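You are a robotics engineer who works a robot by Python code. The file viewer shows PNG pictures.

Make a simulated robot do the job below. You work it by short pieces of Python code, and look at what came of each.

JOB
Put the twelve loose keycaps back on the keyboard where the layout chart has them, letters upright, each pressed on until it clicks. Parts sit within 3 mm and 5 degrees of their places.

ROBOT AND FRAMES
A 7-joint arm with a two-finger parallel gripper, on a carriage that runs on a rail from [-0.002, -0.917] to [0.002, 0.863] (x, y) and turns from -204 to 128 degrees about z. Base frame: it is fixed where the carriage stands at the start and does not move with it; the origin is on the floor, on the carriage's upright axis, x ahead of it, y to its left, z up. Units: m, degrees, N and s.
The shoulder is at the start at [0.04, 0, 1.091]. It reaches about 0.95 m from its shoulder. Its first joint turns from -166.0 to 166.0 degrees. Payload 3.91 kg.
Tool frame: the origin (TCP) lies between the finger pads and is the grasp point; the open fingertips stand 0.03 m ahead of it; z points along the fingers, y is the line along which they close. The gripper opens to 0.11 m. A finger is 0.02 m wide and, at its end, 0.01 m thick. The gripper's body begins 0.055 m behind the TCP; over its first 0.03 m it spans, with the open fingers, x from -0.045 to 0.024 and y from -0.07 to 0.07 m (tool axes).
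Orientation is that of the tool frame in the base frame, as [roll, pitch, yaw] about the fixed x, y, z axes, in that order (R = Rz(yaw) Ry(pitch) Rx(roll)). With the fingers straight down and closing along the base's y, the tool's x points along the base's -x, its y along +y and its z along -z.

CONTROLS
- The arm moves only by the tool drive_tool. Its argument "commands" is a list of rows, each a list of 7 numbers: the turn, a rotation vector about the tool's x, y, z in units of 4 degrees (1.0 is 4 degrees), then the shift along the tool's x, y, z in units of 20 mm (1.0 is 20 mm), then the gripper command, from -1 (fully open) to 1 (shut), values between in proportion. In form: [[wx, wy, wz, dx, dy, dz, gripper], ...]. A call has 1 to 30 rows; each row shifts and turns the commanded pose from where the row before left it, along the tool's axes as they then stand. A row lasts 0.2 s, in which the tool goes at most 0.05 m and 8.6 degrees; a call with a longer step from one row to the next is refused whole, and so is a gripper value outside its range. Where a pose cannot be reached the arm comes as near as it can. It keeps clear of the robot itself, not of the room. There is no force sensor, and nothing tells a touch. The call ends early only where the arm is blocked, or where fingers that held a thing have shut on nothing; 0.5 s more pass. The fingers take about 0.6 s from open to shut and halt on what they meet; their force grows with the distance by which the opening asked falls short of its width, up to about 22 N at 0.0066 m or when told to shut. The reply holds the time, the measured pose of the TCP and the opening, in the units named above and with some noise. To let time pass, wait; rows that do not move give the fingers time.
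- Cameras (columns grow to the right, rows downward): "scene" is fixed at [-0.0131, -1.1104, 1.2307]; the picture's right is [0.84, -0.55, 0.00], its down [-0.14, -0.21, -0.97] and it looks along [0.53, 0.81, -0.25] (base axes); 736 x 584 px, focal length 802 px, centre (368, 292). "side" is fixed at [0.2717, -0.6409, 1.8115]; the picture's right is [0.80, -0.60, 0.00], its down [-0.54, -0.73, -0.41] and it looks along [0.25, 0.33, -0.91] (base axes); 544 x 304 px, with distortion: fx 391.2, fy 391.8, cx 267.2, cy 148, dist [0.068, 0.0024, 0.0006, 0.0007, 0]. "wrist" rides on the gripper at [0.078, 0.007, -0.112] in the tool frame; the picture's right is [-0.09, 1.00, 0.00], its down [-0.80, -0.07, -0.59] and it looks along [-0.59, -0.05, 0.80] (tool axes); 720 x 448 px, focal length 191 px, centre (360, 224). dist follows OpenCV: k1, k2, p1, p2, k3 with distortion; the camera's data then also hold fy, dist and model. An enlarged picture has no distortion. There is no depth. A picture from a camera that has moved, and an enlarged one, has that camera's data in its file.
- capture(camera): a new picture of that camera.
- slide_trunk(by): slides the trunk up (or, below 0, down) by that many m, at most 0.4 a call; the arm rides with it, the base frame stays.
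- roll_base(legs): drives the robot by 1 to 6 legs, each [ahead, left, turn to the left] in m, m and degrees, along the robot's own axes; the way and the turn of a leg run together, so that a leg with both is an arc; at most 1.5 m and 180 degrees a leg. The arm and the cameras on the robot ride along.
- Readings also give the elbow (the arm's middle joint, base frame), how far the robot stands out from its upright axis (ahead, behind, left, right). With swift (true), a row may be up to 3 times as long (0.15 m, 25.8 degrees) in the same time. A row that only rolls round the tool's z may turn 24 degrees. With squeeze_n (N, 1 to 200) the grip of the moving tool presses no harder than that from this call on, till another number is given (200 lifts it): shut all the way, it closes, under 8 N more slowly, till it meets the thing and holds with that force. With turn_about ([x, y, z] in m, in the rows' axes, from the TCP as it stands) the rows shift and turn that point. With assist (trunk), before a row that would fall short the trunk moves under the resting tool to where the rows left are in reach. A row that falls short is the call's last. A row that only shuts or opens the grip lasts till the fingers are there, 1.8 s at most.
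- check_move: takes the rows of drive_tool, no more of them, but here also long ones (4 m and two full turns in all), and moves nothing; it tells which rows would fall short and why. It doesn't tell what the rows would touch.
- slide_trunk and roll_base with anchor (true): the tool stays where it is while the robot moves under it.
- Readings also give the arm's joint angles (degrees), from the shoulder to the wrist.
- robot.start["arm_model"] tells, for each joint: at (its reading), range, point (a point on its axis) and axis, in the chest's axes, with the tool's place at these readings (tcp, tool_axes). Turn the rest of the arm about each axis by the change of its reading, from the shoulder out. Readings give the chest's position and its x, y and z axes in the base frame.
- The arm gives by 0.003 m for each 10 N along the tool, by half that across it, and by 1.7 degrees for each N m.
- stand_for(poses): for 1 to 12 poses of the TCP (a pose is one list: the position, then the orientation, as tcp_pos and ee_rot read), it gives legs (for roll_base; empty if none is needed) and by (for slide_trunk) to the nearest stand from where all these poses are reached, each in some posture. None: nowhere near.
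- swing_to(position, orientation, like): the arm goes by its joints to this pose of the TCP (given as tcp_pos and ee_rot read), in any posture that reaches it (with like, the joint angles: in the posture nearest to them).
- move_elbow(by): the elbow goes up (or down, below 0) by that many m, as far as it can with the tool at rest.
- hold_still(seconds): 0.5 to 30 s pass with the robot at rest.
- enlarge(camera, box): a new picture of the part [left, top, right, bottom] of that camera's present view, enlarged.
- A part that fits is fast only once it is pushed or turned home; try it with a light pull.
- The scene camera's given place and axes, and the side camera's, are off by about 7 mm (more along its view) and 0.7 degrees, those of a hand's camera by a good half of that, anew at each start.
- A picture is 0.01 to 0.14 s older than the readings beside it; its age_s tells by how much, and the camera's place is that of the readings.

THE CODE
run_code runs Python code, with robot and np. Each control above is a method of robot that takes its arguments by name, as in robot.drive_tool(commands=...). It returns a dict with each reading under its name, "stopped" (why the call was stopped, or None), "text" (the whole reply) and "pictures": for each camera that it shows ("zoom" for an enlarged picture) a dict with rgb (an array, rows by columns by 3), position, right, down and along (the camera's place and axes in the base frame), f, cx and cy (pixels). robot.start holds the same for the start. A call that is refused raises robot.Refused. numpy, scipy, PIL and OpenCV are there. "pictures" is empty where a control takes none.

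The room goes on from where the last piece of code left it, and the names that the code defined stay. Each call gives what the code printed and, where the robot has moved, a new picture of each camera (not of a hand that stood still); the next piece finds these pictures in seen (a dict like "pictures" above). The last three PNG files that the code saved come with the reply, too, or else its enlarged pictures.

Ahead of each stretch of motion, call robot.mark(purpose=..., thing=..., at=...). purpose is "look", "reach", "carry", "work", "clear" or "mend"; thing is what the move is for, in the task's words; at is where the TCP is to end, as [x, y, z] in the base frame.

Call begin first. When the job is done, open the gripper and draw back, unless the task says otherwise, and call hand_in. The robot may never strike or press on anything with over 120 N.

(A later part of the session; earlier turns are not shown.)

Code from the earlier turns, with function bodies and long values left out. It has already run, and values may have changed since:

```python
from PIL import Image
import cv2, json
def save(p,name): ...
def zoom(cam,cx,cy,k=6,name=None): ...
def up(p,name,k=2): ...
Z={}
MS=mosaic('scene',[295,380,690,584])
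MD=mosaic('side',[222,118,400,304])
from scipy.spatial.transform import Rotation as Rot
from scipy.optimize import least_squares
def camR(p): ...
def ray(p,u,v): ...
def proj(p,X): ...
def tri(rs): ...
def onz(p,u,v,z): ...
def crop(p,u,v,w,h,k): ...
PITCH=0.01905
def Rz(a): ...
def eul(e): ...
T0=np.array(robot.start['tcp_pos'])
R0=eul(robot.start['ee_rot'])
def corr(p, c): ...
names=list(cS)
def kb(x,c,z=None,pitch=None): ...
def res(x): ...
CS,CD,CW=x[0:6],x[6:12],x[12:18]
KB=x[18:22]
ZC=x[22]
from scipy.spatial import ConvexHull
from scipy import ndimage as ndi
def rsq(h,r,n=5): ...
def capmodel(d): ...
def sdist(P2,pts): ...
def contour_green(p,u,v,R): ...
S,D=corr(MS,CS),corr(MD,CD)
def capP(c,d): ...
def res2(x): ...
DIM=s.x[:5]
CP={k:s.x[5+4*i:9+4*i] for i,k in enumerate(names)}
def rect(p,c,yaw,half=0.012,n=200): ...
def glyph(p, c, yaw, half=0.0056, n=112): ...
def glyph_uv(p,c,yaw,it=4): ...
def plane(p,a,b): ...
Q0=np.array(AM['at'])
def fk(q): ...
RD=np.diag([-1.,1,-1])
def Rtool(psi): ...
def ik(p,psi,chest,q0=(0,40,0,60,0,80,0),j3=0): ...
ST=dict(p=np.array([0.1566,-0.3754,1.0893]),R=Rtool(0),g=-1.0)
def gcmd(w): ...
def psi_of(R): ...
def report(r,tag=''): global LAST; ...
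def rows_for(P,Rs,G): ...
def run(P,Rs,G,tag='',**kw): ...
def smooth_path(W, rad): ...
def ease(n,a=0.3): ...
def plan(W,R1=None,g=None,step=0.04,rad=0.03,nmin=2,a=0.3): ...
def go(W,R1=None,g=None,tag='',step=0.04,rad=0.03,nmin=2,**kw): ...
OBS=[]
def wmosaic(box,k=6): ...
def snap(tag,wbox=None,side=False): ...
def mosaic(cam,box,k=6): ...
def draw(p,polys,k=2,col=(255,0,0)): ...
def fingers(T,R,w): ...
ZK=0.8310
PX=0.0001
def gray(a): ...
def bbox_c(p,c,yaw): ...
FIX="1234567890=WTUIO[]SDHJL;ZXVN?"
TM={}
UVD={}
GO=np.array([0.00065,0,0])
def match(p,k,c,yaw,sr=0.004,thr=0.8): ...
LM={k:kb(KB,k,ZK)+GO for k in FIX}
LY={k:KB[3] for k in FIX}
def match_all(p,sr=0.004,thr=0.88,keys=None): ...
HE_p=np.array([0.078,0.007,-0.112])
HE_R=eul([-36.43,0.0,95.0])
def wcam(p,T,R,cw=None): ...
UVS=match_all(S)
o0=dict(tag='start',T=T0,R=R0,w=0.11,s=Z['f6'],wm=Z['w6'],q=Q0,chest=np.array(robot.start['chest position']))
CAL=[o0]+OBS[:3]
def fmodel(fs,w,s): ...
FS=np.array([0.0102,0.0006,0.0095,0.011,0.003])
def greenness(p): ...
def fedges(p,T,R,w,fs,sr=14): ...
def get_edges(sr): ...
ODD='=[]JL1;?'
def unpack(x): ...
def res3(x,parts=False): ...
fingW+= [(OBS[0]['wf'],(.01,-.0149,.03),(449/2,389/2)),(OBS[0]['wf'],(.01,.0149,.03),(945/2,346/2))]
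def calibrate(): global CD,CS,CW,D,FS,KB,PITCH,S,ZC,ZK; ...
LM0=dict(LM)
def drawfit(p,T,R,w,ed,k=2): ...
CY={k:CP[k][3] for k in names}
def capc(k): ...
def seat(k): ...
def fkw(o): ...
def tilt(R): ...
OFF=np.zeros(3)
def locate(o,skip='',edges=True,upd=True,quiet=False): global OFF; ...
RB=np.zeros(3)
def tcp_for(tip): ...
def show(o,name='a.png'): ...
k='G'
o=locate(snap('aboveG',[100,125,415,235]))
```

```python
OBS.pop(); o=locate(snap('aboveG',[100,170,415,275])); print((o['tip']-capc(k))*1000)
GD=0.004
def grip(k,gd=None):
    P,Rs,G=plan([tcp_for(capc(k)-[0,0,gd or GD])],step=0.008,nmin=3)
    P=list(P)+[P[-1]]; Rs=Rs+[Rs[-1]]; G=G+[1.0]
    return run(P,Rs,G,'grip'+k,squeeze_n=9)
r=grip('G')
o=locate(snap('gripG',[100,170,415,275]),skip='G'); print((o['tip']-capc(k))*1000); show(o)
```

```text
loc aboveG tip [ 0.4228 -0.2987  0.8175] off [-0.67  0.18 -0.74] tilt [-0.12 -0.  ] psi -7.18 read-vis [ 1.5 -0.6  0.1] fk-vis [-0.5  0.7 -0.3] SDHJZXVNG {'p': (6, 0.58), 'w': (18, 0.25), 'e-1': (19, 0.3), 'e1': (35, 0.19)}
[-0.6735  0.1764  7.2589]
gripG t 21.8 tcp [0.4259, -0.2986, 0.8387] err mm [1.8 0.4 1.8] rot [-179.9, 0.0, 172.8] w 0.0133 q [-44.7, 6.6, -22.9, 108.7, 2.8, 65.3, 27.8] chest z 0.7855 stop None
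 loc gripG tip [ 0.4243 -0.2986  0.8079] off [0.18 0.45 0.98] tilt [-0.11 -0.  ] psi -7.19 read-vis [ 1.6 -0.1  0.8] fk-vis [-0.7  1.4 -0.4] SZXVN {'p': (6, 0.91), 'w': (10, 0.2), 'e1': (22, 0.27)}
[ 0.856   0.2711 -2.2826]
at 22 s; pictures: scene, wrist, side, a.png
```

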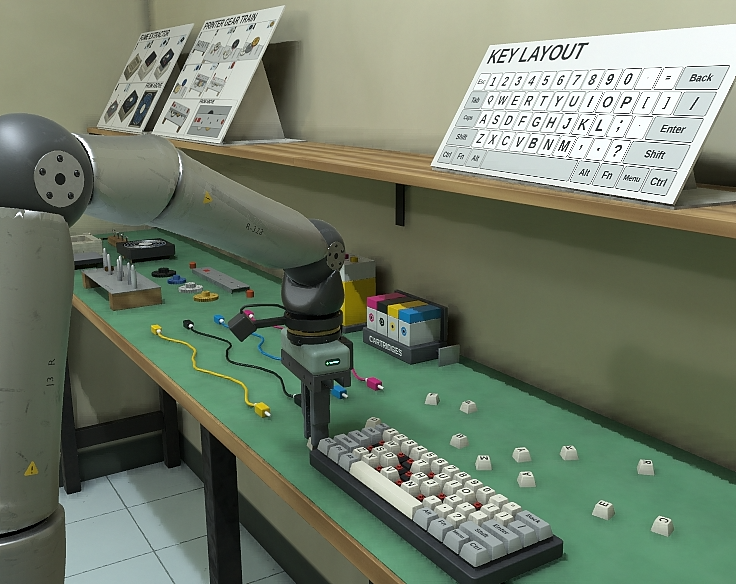

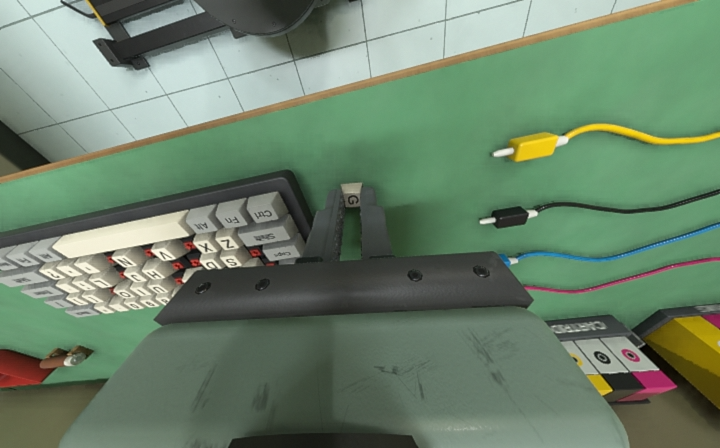

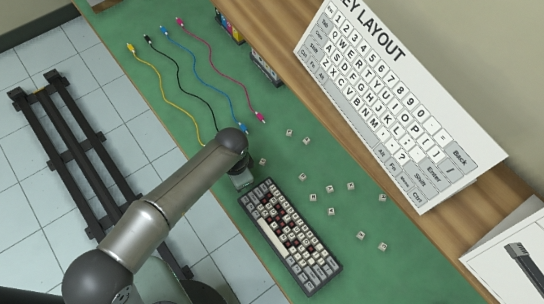

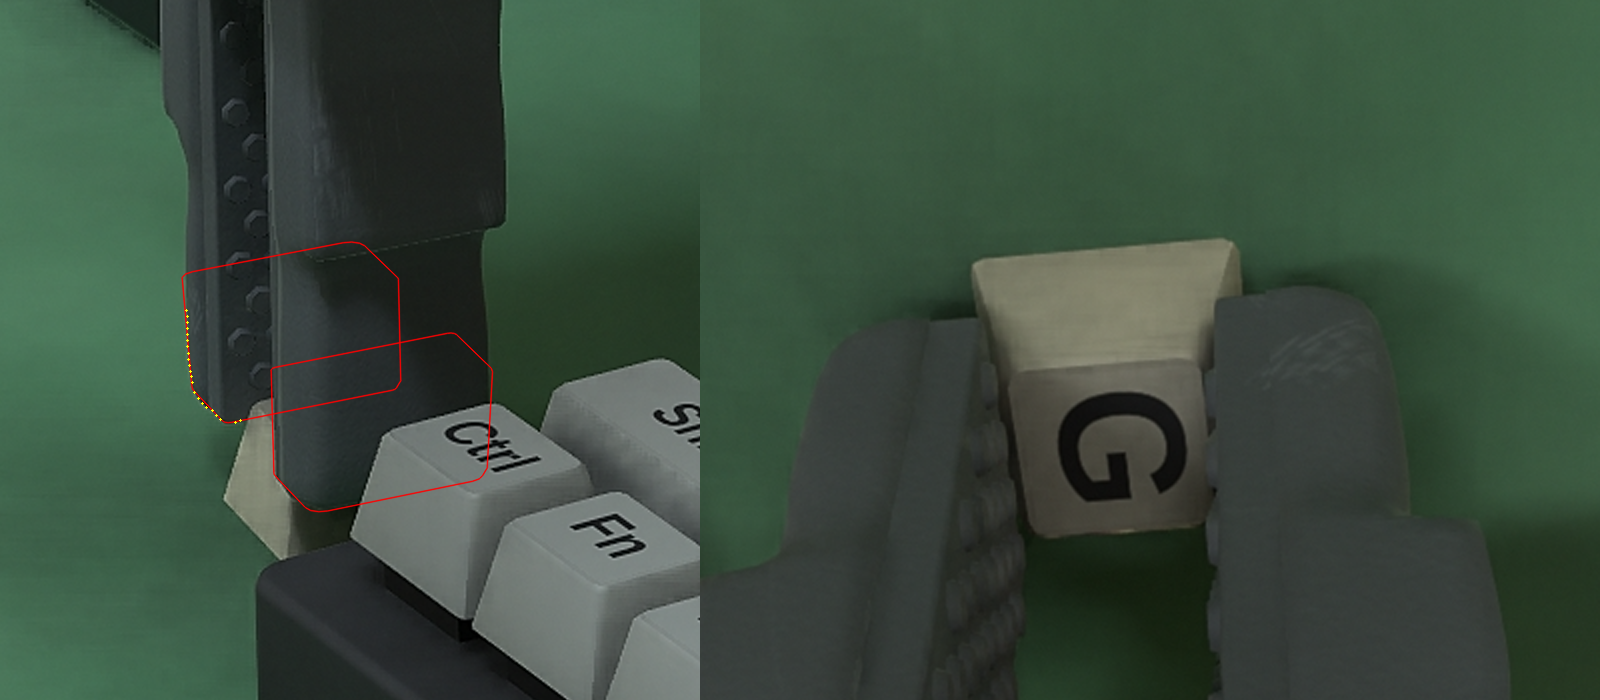

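```python
I3=np.eye(3)
def inhand(o,k,rel,gd):
    # cap top centre in tool-level axes (x ahead, y left at psi 0) about the tip, for grip depth gd; and its turn
    p=wcam(o['wf'],np.array([0,0,0.03]),RD); best=None
    c0=np.array([0,0,gd])+Rz(rel)@GO; sc=[]
    ys=np.arange(-8,8.1,2)
    for dy in ys:
        m=match(p,k,c0,rel+dy,0.003,0.5); sc.append(m[1] if m else 0)
    i=int(np.clip(np.argmax(sc),1,len(ys)-2)); a,b,c=sc[i-1:i+2]; dy=ys[i]+2*0.5*(a-c)/(a-2*b+c) if max(sc)>0 else 0
    m=match(p,k,c0,rel+dy,0.003,0.5)
    if not m: print(' no cap seen in hand'); return None
    c=onz(p,*m[0],gd)-Rz(rel+dy)@GO
    print(' in hand',k,np.round(c*1000,2),'turn',round(dy,1),'score',round(m[1],3),'uv',m[0]); return c,dy,m[0]
inhand(o,'G',90,0.0023)
robot.mark(purpose='carry',thing='keycap G',at=[float(v) for v in seat('G')+[0,0,0.031]])
r=go([ST['p']+[0,0,0.010]],tag='liftG',step=0.008)
o=locate(snap('liftG',[100,170,415,275]),skip='G'); inhand(o,'G',90,0.0023); show(o)
```

```text
in hand G [-0.77 -0.02  2.3 ] turn -0.7 score 0.906 uv [360.9184 253.5839]
liftG t 22.7 tcp [0.4242, -0.2991, 0.8481] err mm [ 0.1 -0.1  1.2] rot [-179.9, 0.0, 172.8] w 0.0001 q [-44.6, 6.1, -22.8, 107.8, 2.6, 66.6, 28.0] chest z 0.7854 stop stopped in row 2: the held thing left the tool; the commanded pose is now the measured one
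 loc liftG tip [ 0.4242 -0.2983  0.817 ] off [0.06 0.73 0.05] tilt [-0.01 -0.04] psi -7.16 read-vis [ 0.  -0.8  1.1] fk-vis [-0.4  0.6 -0.8] SDHJZXVN {'p': (6, 0.52), 'w': (16, 0.31), 'e-1': (24, 0.5), 'e1': (13, 1.21)}
 no cap seen in hand
at 23 s; pictures: scene, wrist, side, a.png
```

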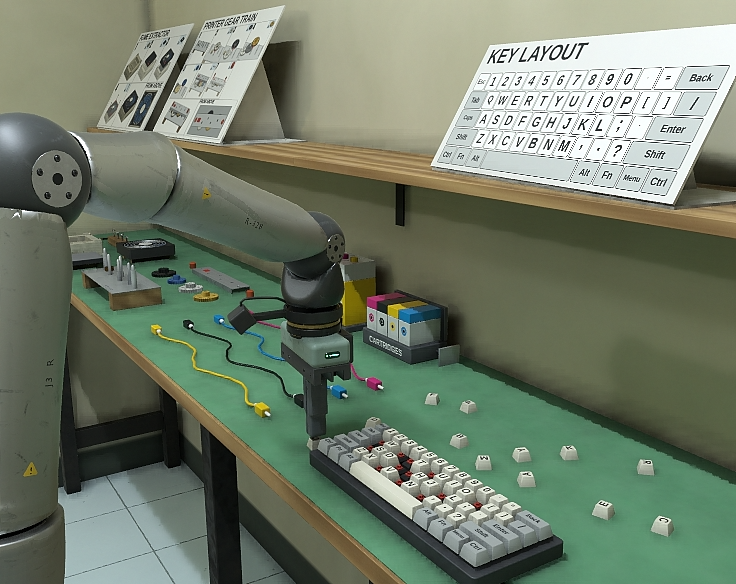

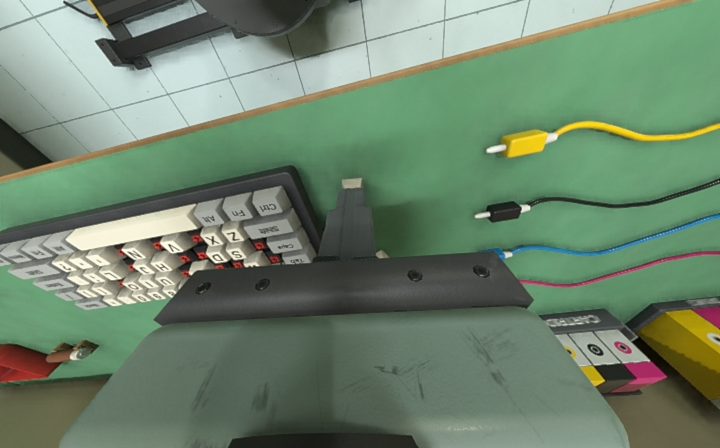

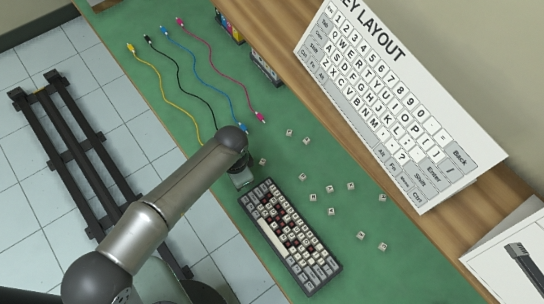

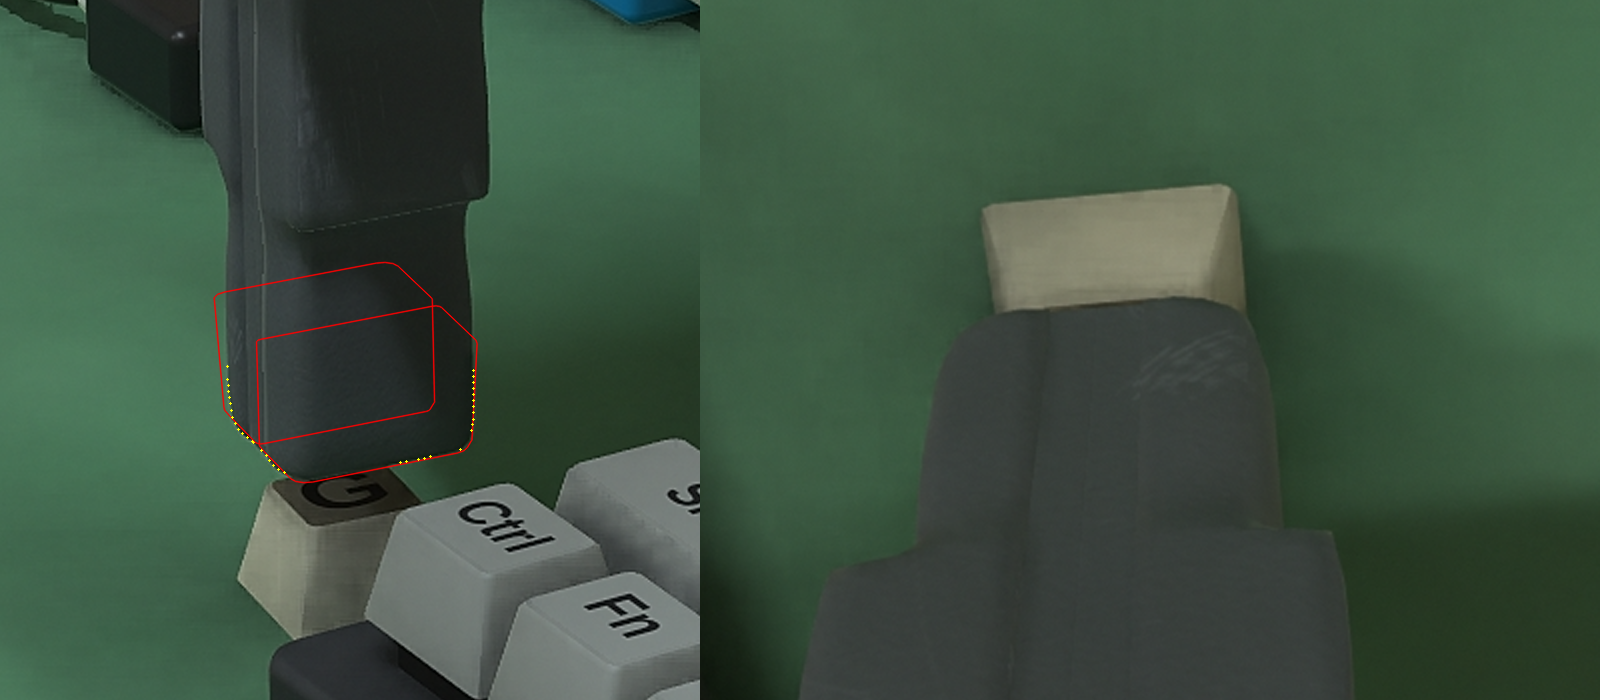

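```python
ST.update(p=o['Te'].copy(),R=Rtool(psi_of(o['Re']))); OFF=np.zeros(3)
def capdraw(p,c,yaw,R=None):
    R=Rz(yaw) if R is None else R
    M=capmodel(DIM)@R.T+c; n=len(M)//2; return [M[:n],M[n:]]
ims=[draw(corr(x['s'],CS),capdraw(None,capc('G'),CY['G']),3)[650:1450,800:1400] for x in OBS[-3:]]
Image.fromarray(np.hstack(ims)).save('b.png')
robot.mark(purpose='mend',thing='keycap G',at=[float(v) for v in capc('G')+[0,0,0.025]])
P,Rs,G=plan([tcp_for(capc('G')-[0,0,0.005])],g=gcmd(0.028),step=0.008,nmin=3)
r=run([ST['p']]+list(P),[ST['R']]+Rs,[G[0]]+G,'downG')
o=locate(snap('downG',[100,170,415,275])); print((o['tip']-capc(k))*1000); show(o)
```

```text
downG t 24.0 tcp [0.424, -0.2997, 0.836] err mm [ 0.5 -0.9  0.8] rot [-179.9, 0.0, 172.8] w 0.0278 q [-44.4, 6.5, -22.7, 109.2, 2.8, 64.8, 27.7] chest z 0.7854 stop None
 loc downG tip [ 0.4238 -0.2999  0.8045] off [ 0.36 -1.09 -0.72] tilt [-0.14  0.04] psi -7.2 read-vis [0.2 0.2 1.5] fk-vis [-0.8  1.4  0.6] ZXVNG {'p': (6, 0.76), 'w': (10, 0.61), 'e1': (13, 0.41)}
[ 0.3592 -1.09   -5.7195]
at 24 s; pictures: scene, wrist, side, b.png, a.png
```

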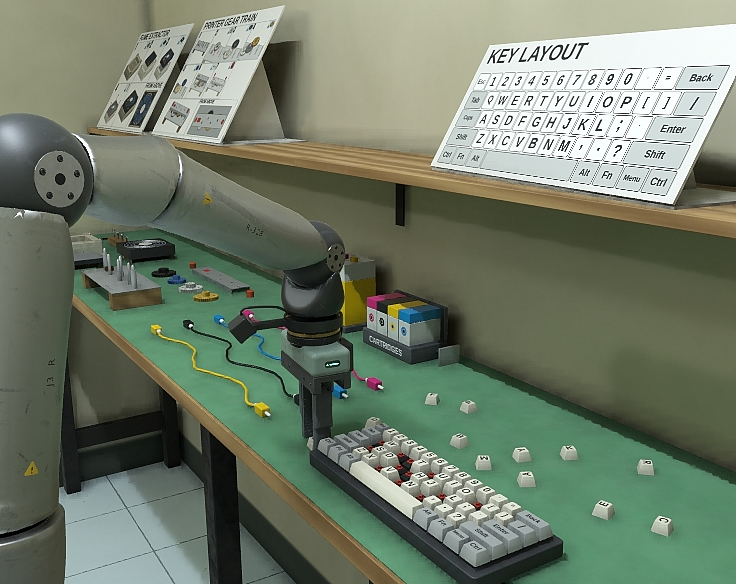

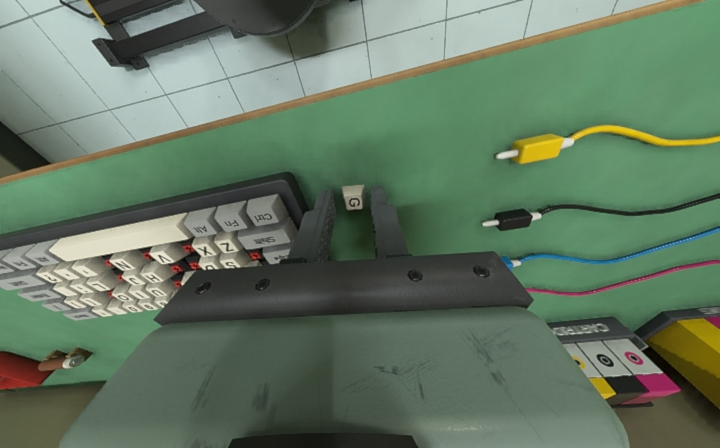

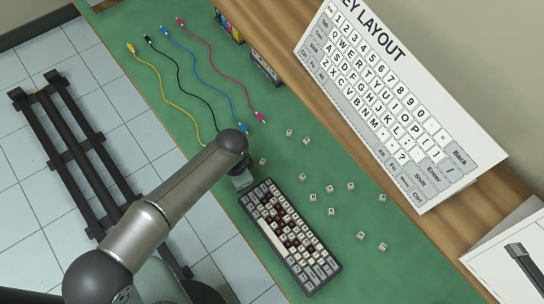

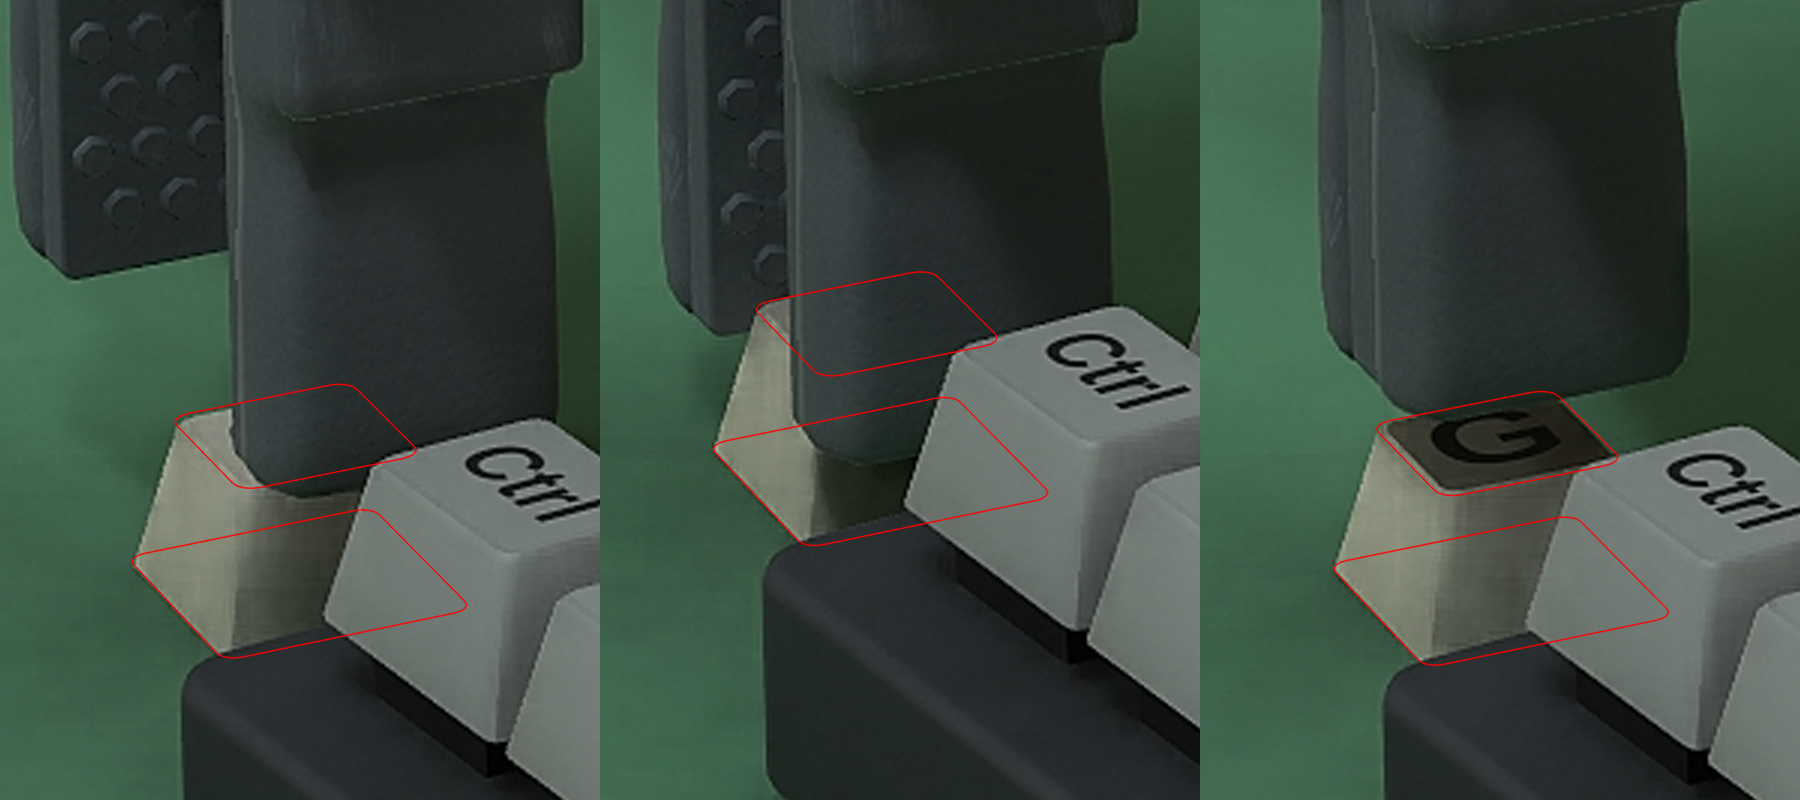

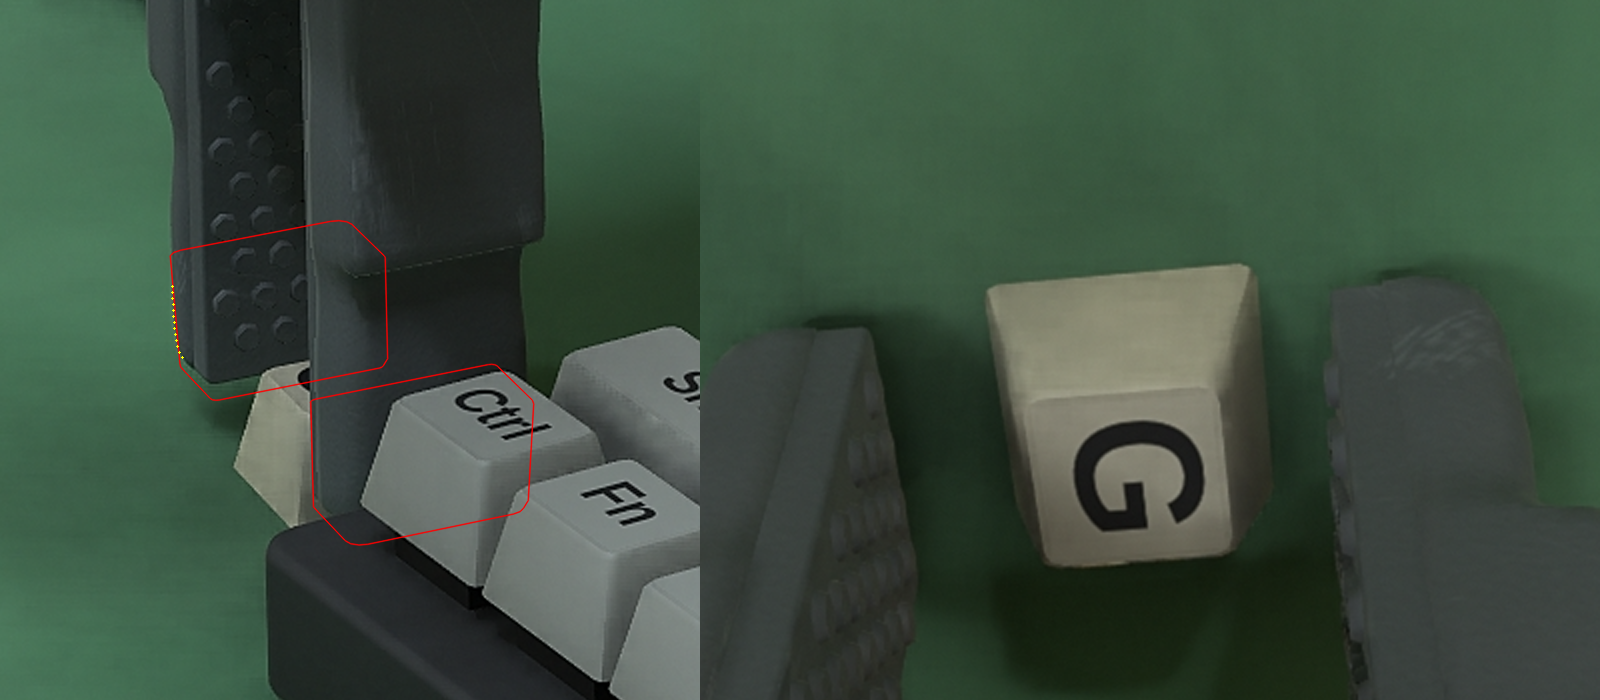

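```python
o1=OBS[-1]
o=locate(snap('downG2',[100,170,415,275])); print((o['tip']-capc(k))*1000); show(o)
for x in OBS[-5:]: print(x['tag'],x['s']['age_s'],x['wf']['age_s'],x['wf']['position'],x['wm']['position'],x['T'])
print(robot.check_move(commands=[[0,0,0,0,0,0,ST['g']]]))
```

```text
loc downG2 tip [ 0.4238 -0.3     0.8044] off [ 0.37 -1.11 -0.75] tilt [-0.15  0.04] psi -7.2 read-vis [0.1 0.2 1.6] fk-vis [-0.8  1.4  0.6] ZXVNG {'p': (6, 0.57), 'w': (10, 0.55), 'e1': (13, 0.43)}
[ 0.3735 -1.1107 -5.7507]
aboveG 0.071 0.017 [ 0.3472 -0.2821  0.9586] [ 0.3472 -0.2821  0.9586] [ 0.4243 -0.2992  0.8476]
gripG 0.084 0.029 [ 0.3482 -0.2823  0.9503] [ 0.3482 -0.2823  0.9503] [ 0.4259 -0.2986  0.8387]
liftG 0.085 0.031 [ 0.3477 -0.2825  0.9571] [ 0.3477 -0.2825  0.9571] [ 0.4242 -0.2991  0.8481]
downG 0.116 0.028 [ 0.3463 -0.2825  0.9458] [ 0.3463 -0.2825  0.9458] [ 0.424  -0.2997  0.836 ]
downG2 0.116 0.028 [ 0.3463 -0.2825  0.9458] [ 0.3463 -0.2825  0.9458] [ 0.424  -0.2997  0.836 ]
{'stopped': None, 'text': 'every row is in reach', 'every row is in reach': '', 'pictures': {}}
at 24 s; pictures: scene, wrist, side, a.png
```

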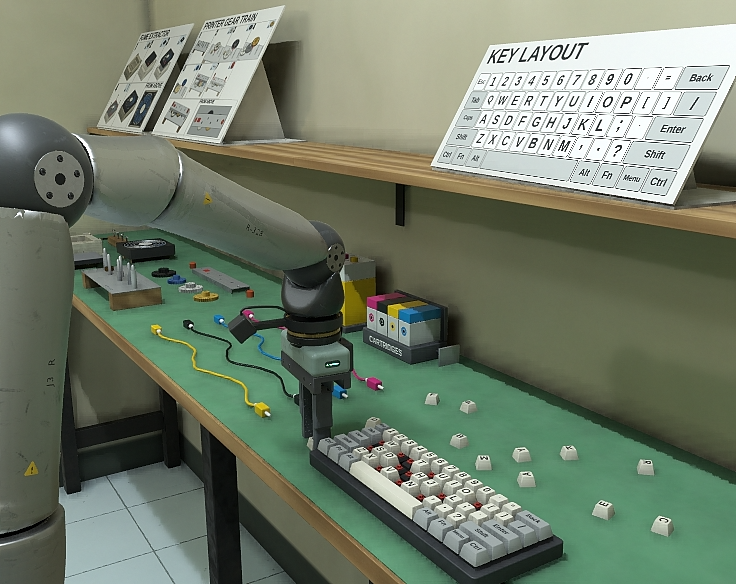

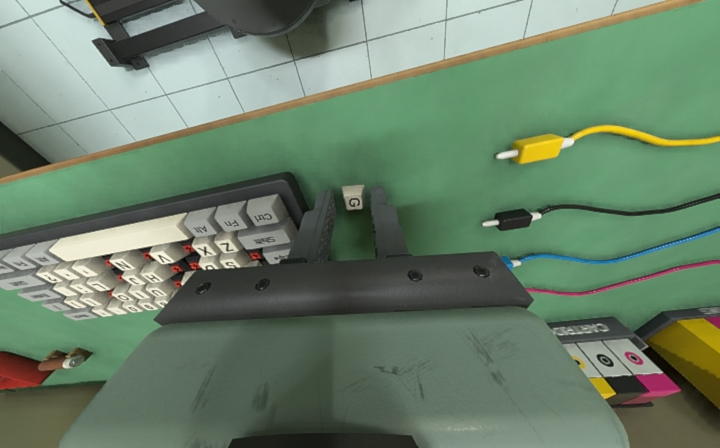

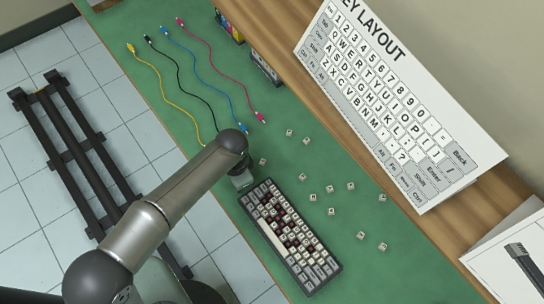

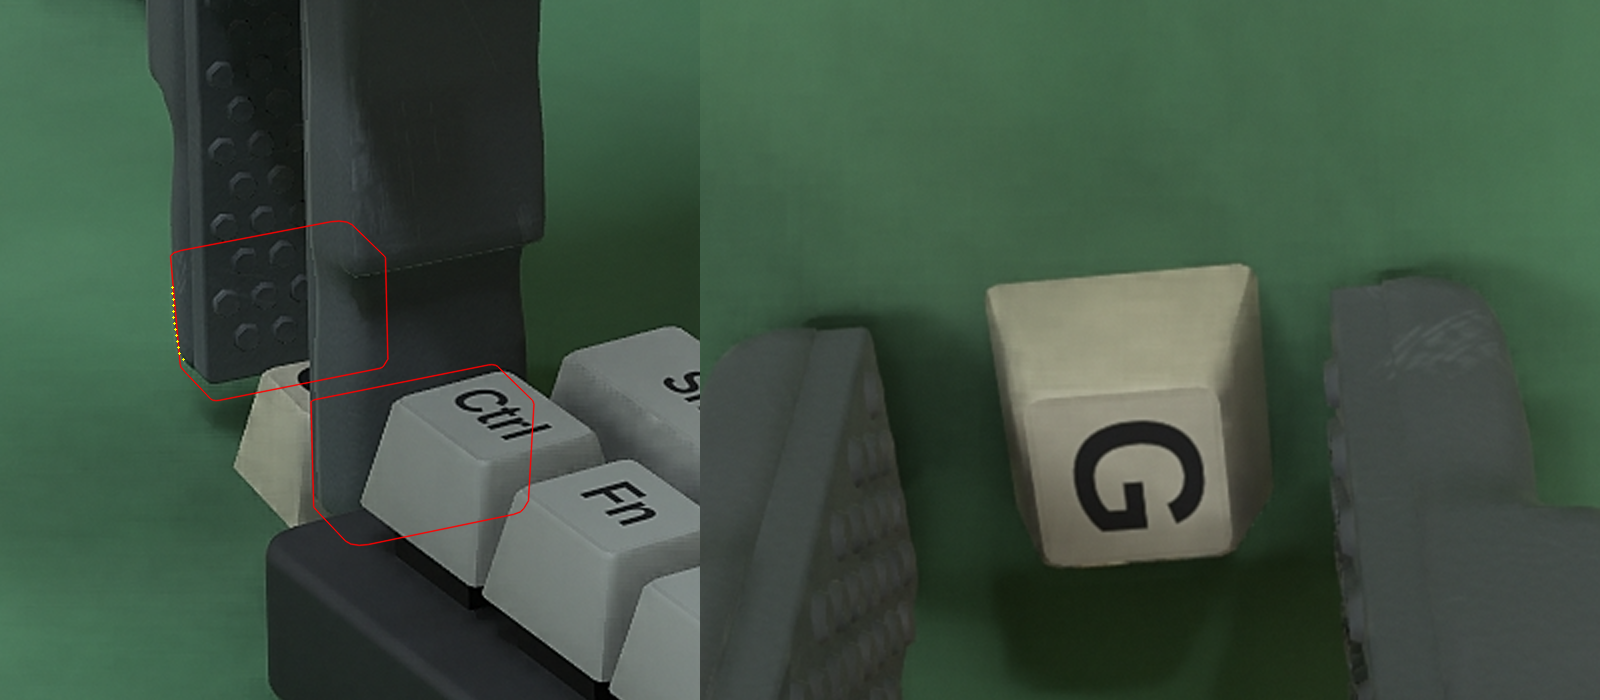

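```python
def go(W,R1=None,g=None,tag='',step=0.04,rad=0.03,nmin=2,settle=1,**kw):
    P,Rs,G=plan(W,R1,g,step,rad,nmin); P=list(P)
    return run(P+[P[-1]]*settle,Rs+[Rs[-1]]*settle,G+[G[-1]]*settle,tag=tag,**kw)
r=go([ST['p']+[0,0.0011,0]],tag='ctr',nmin=1,settle=1)
o=locate(snap('ctrG',[100,170,415,275]),skip='G'); print((o['tip']-capc(k))*1000); inhand(o,'G',90,ZC-o['tip'][2]); show(o,'b.png')
r=run([ST['p']],[ST['R']],[1.0],'close',squeeze_n=2.5)
o=locate(snap('gripG2',[100,170,415,275]),skip='G',upd=False); print((o['tip']-capc(k))*1000); inhand(o,'G',90,ZC-o['tip'][2]); show(o)
```

```text
ctr t 24.6 tcp [0.4247, -0.2984, 0.8358] err mm [ 1.2 -0.7  0.6] rot [-179.9, 0.0, 172.8] w 0.0278 q [-44.5, 6.6, -22.6, 109.1, 2.8, 64.7, 27.8] chest z 0.7854 stop None
 loc ctrG tip [ 0.4235 -0.2981  0.8047] off [ 0.08 -0.37 -0.45] tilt [-0.07  0.01] psi -7.15 read-vis [ 1.2 -0.3  1.1] fk-vis [-0.1  1.4  0.2] ZXVN {'p': (6, 0.45), 'w': (8, 0.18), 'e1': (20, 0.24)}
[ 0.0769  0.7261 -5.4481]
 in hand G [ 0.   -0.29  5.45] turn 0.2 score 0.941 uv [358.9282 271.1017]
close t 26.3 tcp [0.4248, -0.2984, 0.8363] err mm [ 1.3 -0.7  1.1] rot [180.0, 0.1, 172.8] w 0.0152 q [-44.5, 6.6, -22.6, 109.1, 2.9, 64.7, 27.8] chest z 0.7854 stop None
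 loc gripG2 tip [ 0.4239 -0.2983  0.805 ] off [ 0.41 -0.57 -0.17] tilt [-0.05 -0.  ] psi -7.21 read-vis [ 0.9 -0.1  1.3] fk-vis [-0.6  1.9 -0.1] ZXVN {'p': (6, 0.3), 'w': (8, 0.1), 'e1': (20, 0.19)}
[ 0.4129  0.5288 -5.1661]
 in hand G [-0.25 -0.02  5.17] turn -0.2 score 0.923 uv [360.8589 268.1691]
at 26 s; pictures: scene, wrist, side, b.png, a.png
```

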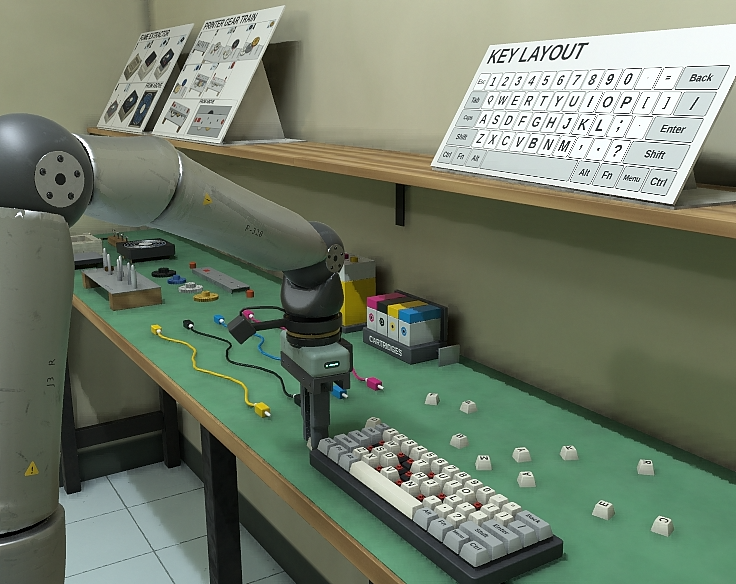

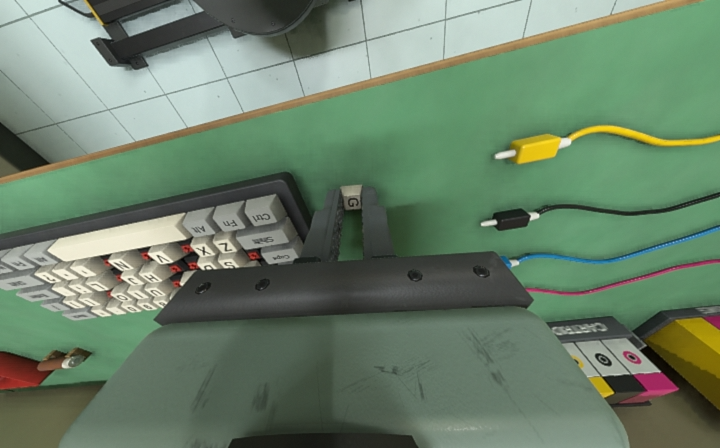

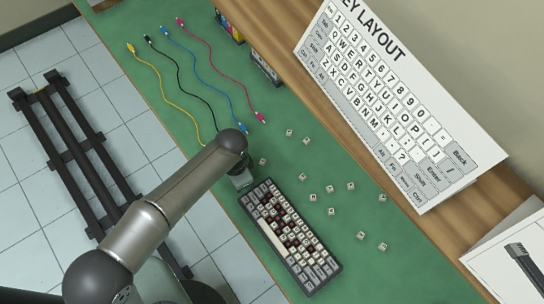

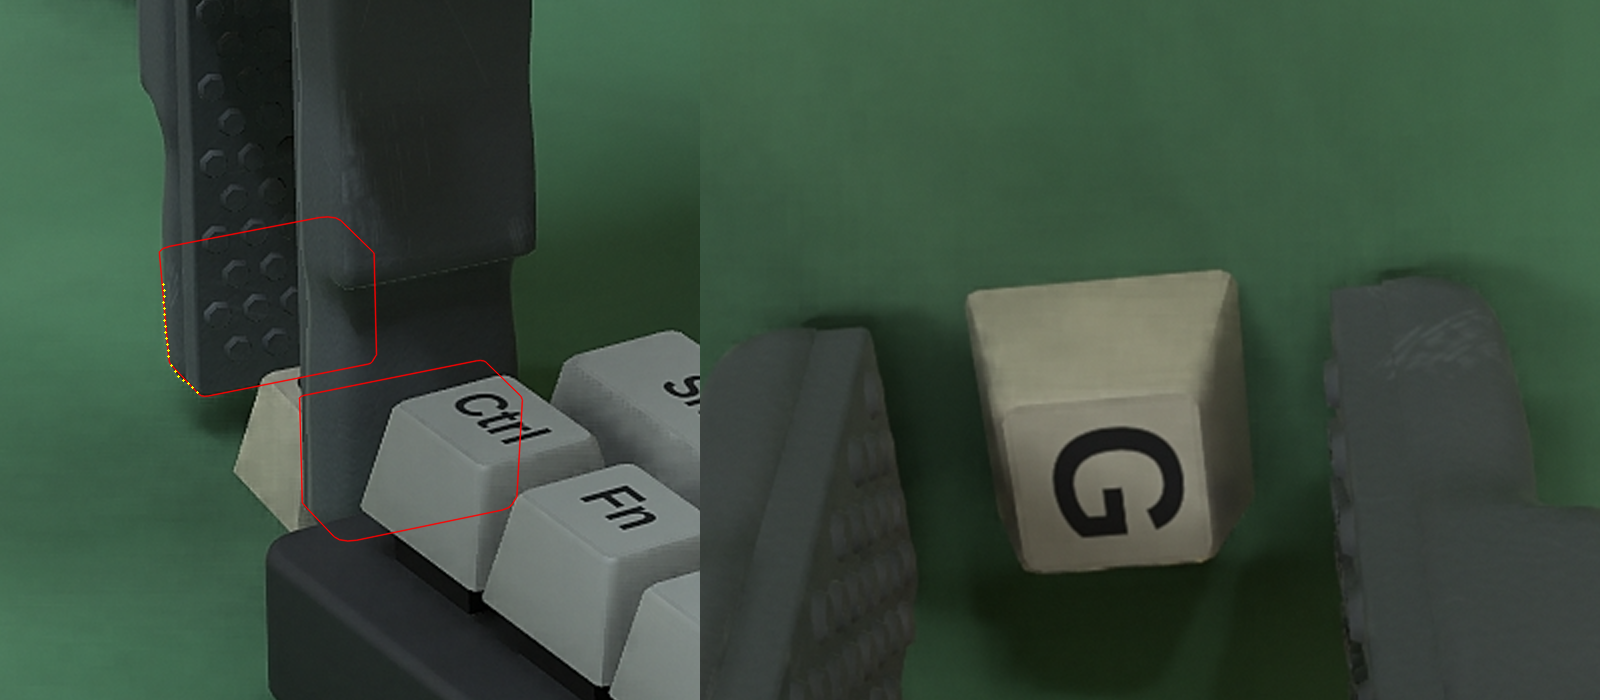

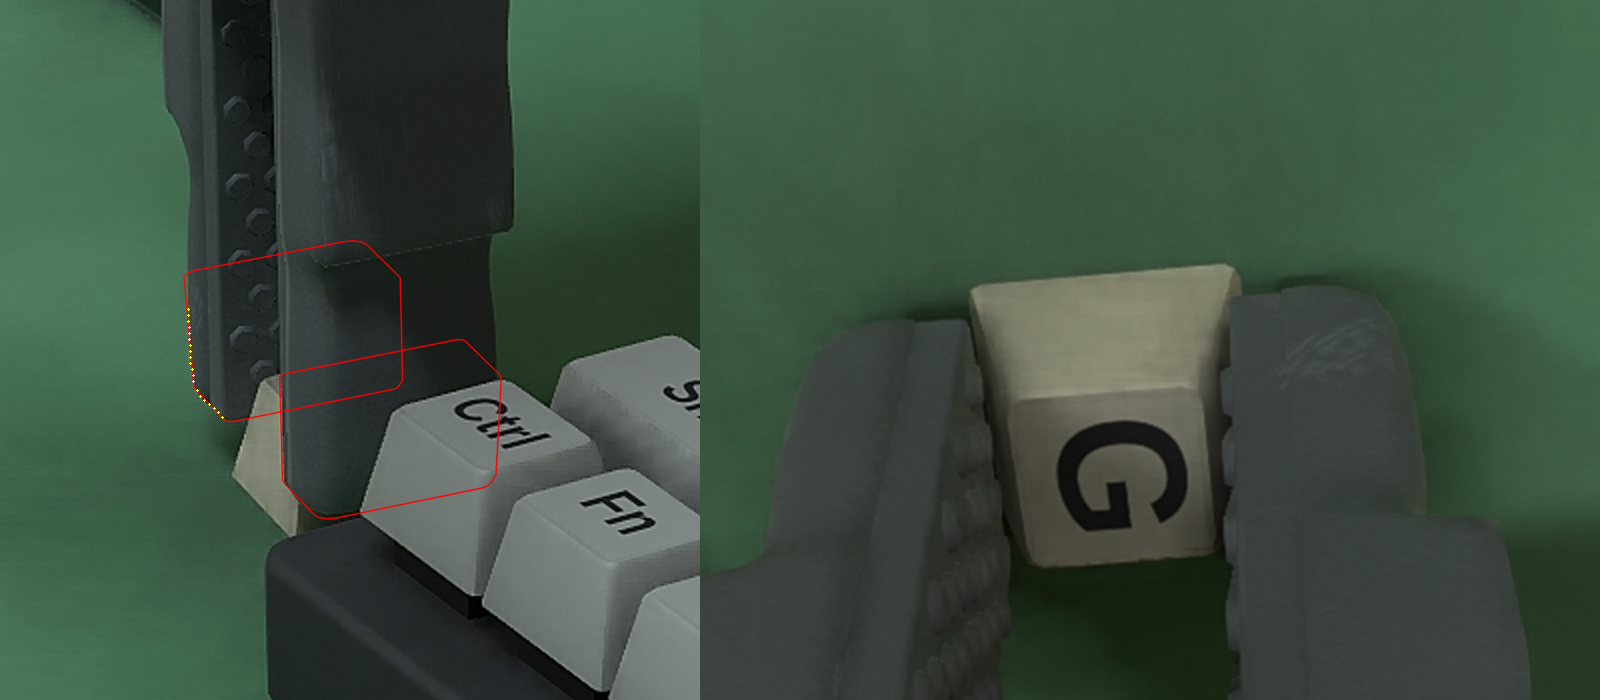

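```python
robot.mark(purpose='carry',thing='keycap G',at=[float(v) for v in seat('G')+[0,0,0.031]])
r=go([ST['p']+[0,0,0.003]],tag='lift',nmin=1,settle=1)
o=locate(snap('liftG2',[100,170,415,275]),skip='G',upd=False); print((o['tip']-capc(k))*1000); inhand(o,'G',90,0.00517); show(o)
```

```text
lift t 26.8 tcp [0.4231, -0.2993, 0.8369] err mm [-0.4 -1.6 -1.3] rot [180.0, 0.0, 172.8] w 0.0146 q [-44.5, 6.5, -22.6, 108.9, 2.8, 65.1, 27.9] chest z 0.7854 stop None
 loc liftG2 tip [ 0.4237 -0.2983  0.807 ] off [ 0.26 -0.59 -1.16] tilt [-0.06 -0.02] psi -7.19 read-vis [-0.6 -1.  -0.1] fk-vis [-0.7  1.5 -0.2] SZXVN {'p': (6, 0.4), 'w': (10, 0.24), 'e1': (22, 0.24)}
[ 0.2571  0.513  -3.1609]
 in hand G [-1.35  0.23  5.17] turn -1.1 score 0.91 uv [361.8953 260.6923]
at 27 s; pictures: scene, wrist, side, a.png
```

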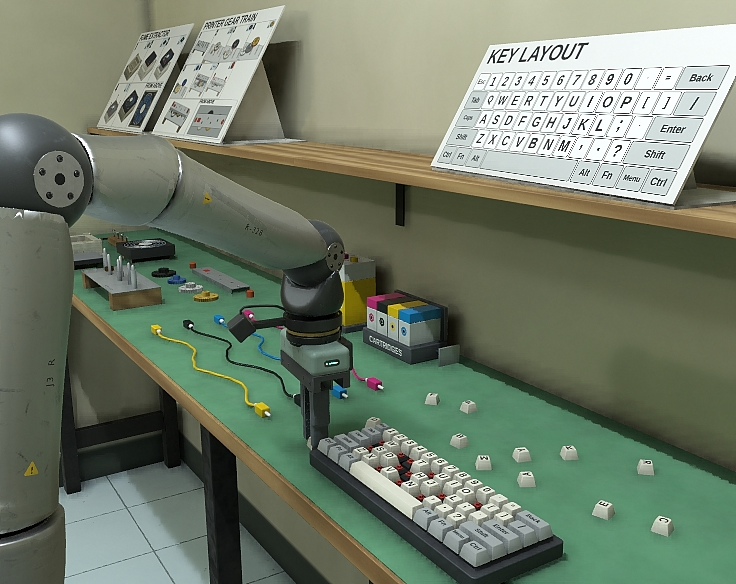

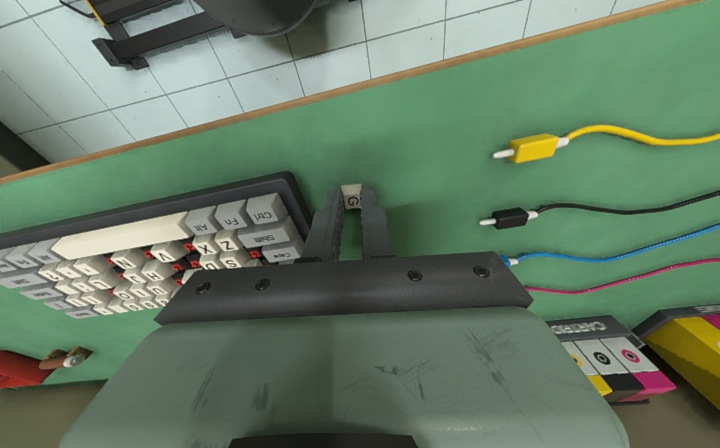

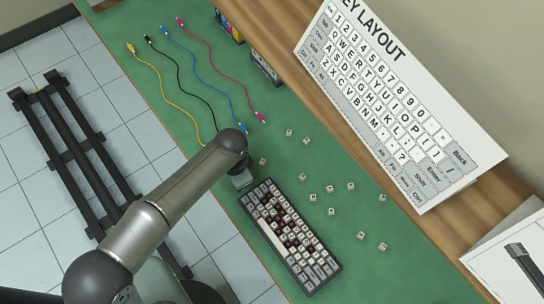

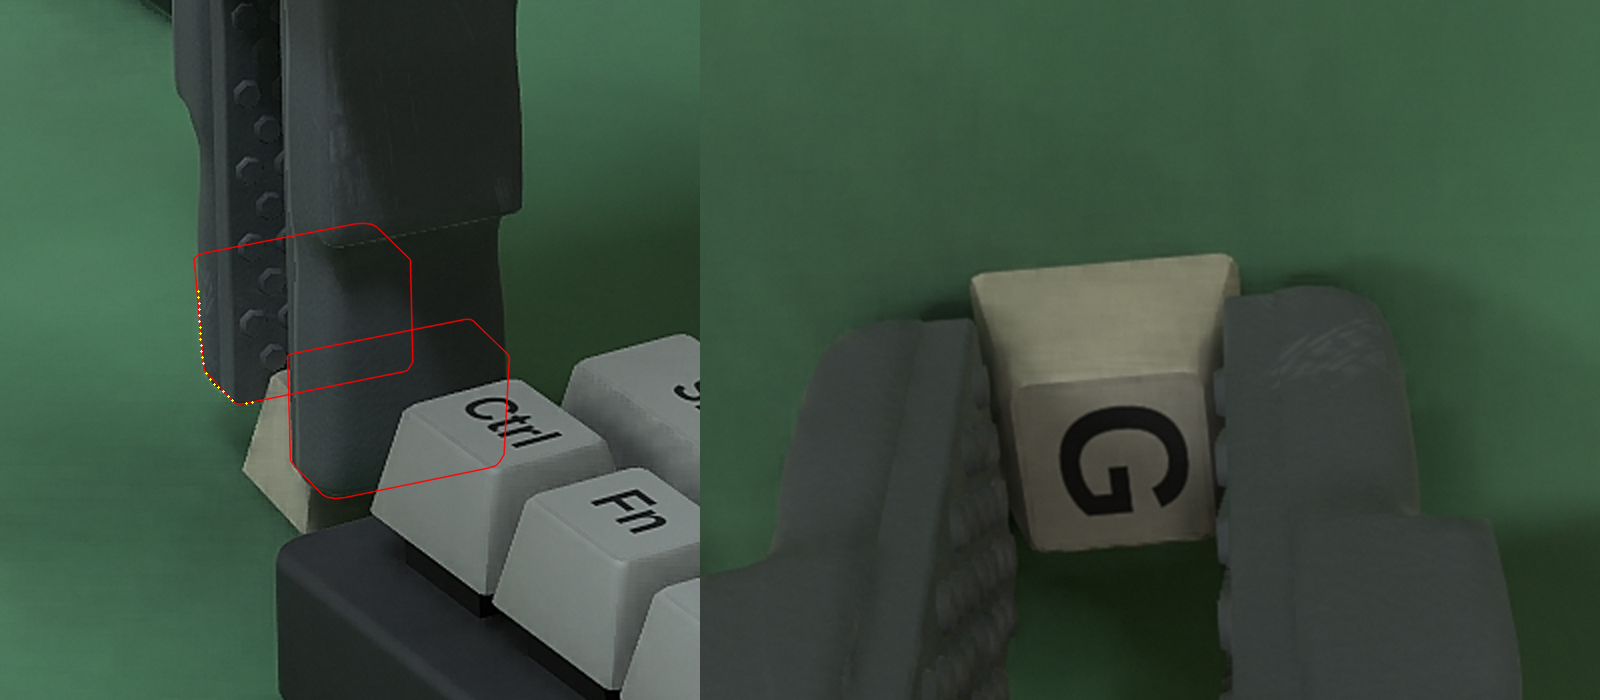

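```python
GP=np.array([0.01,0,0.03]); LEAN=20
def Rlean(psi,a=None): return Rtool(psi)@Rot.from_euler('y',-(LEAN if a is None else a),degrees=True).as_matrix()
def psi_of(R): return np.degrees(np.arctan2(-R[0,1],R[1,1]))
def lean_of(R): return np.degrees(np.arcsin(-R[2,0]))
def gp(): return ST['p']+ST['R']@GP+OFF
def plan2(W,psi=None,lean=None,g=None,step=0.04,rad=0.03,nmin=2,a=0.3,rot=(0,1)):
    # W: way of the pinch point, in the pictures' frame
    C=smooth_path([gp()]+list(W),rad); L=np.r_[0,np.cumsum(np.linalg.norm(np.diff(C,axis=0),axis=1))]+np.arange(len(C))*1e-12
    p0,l0=psi_of(ST['R']),lean_of(ST['R']); p1=p0 if psi is None else psi; l1=l0 if lean is None else lean
    for n in range(nmin,60):
        e=ease(n,a)
        Q=np.stack([np.interp(e*L[-1],L,C[:,i]) for i in range(3)],1)
        er=np.clip((e-rot[0])/(rot[1]-rot[0]),0,1)
        Rs=[Rlean(p0+(p1-p0)*s,l0+(l1-l0)*s) for s in er]
        P=[q-OFF-R@GP for q,R in zip(Q,Rs)]
        rw=np.array(rows_for(P,Rs,[0]*n))
        if np.linalg.norm(rw[:,:3],axis=1).max()*4<=8.45 and np.linalg.norm(np.diff(np.r_[[gp()],Q],axis=0),axis=1).max()<=step: break
    return P,Rs,[ST['g'] if g is None else g]*n
def mv(W,psi=None,lean=None,g=None,tag='',step=0.04,rad=0.03,nmin=2,settle=1,rot=(0,1),then=None,**kw):
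    P,Rs,G=plan2(W,psi,lean,g,step,rad,nmin,rot=rot)
    P,Rs,G=P+[P[-1]]*settle,Rs+[Rs[-1]]*settle,G+[G[-1]]*settle
    if then is not None: P,Rs,G=P+[P[-1]],Rs+[Rs[-1]],G+[then]
    return run(P,Rs,G,tag=tag,**kw)
WB=[150,150,560,270]
def look(tag,skip='',upd=True,wbox=None,edges=True):
    global OFF
    o=locate(snap(tag,wbox or WB),skip=skip,upd=False,quiet=True,edges=edges)
    o['gp']=o['Te']+o['Re']@GP; off=o['gp']-(o['cmd']+o['Rc']@GP); o['off']=off
    if upd: OFF=off
    print(' loc',tag,'gp',o['gp'],'off',np.round(off*1000,2),'drot',np.round(Rot.from_matrix(o['Re']@o['Rc'].T).as_rotvec(degrees=True),2),'fk-vis',np.round((fkw(o)[0]-o['Te'])*1000,1),''.join(o['uv']),{s:len(v) for s,v in o['es'].items()})
    return o
def seecap(o,k,c,yaw,z=None,cam='wf',sr=0.003,span=8):
    # place and turn of cap k's top from one picture, its height given
    p=wcam(o[cam],o['Te'],o['Re']) if cam in('wf','wm') else corr(o[cam],CS if cam=='s' else CD)
    c0=np.array(c,float)+Rz(yaw)@GO; ys=np.arange(-span,span+.1,2); sc=[]
    for dy in ys:
        m=match(p,k,c0,yaw+dy,sr,0.5); sc.append(m[1] if m else 0)
    if max(sc)==0: print(' cap',k,'not matched'); return None
    i=int(np.clip(np.argmax(sc),1,len(ys)-2)); a,b,c_=sc[i-1:i+2]; dy=ys[i]+np.clip((a-c_)/(a-2*b+c_),-2,2)
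    m=match(p,k,c0,yaw+dy,sr,0.5)
    if not m: return None
    X=onz(p,*m[0],c0[2] if z is None else z)-Rz(yaw+dy)@GO
    return dict(c=X,yaw=yaw+dy,uv=m[0],score=m[1],ray=ray(p,*m[0]))
cG=seecap(OBS[-1],'G',capc('G'),CY['G']); print(cG)
LM0['G']=cG['c']+Rz(CY['G'])@GO; LM['G']=LM0['G']
OFF=np.array([0.0002,-0.0005,-0.00045])
robot.mark(purpose='mend',thing='keycap G',at=[float(v) for v in capc('G')-[0,0,0.0045]-Rlean(-7)@GP])
r=run([ST['p']],[ST['R']],[gcmd(0.024)],'open')
r=mv([capc('G')-[0,0,0.0045]],CY['G']-90,LEAN,tag='lean',settle=2)
o=look('leanG',wbox=[100,170,415,275]); print((o['gp']-capc('G'))*1000); show(o,'b.png')
```

```text
{'c': array([ 0.4235, -0.2982,  0.8102]), 'yaw': np.float64(82.20821921285064), 'uv': array([361.8295, 260.5459]), 'score': 0.9213773608207703, 'ray': (array([ 0.3513, -0.2774,  0.9402]), array([ 0.4817, -0.1347, -0.8659]))}
open t 27.4 tcp [0.4231, -0.2993, 0.8371] err mm [-0.4 -1.6 -1.1] rot [180.0, 0.0, 172.8] w 0.0243 q [-44.5, 6.5, -22.6, 108.9, 2.8, 65.1, 27.9] chest z 0.7854 stop None
lean t 28.7 tcp [0.4225, -0.2983, 0.8371] err mm [ 0.1 -0.7 -0.7] rot [-179.9, 20.1, 172.8] w 0.0243 q [-49.0, -2.0, -19.1, 120.1, -17.4, 46.7, 47.2] chest z 0.7854 stop None
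 loc leanG gp [ 0.4232 -0.2974  0.8053] off [-0.13  0.3  -0.87] drot [-0.13 -0.14 -0.11] fk-vis [-0.2  1.2  0.2] WTUIOSDHJLZXVNG {1: 16}
[-0.3284  0.8046 -4.9228]
at 29 s; pictures: scene, wrist, side, b.png
```

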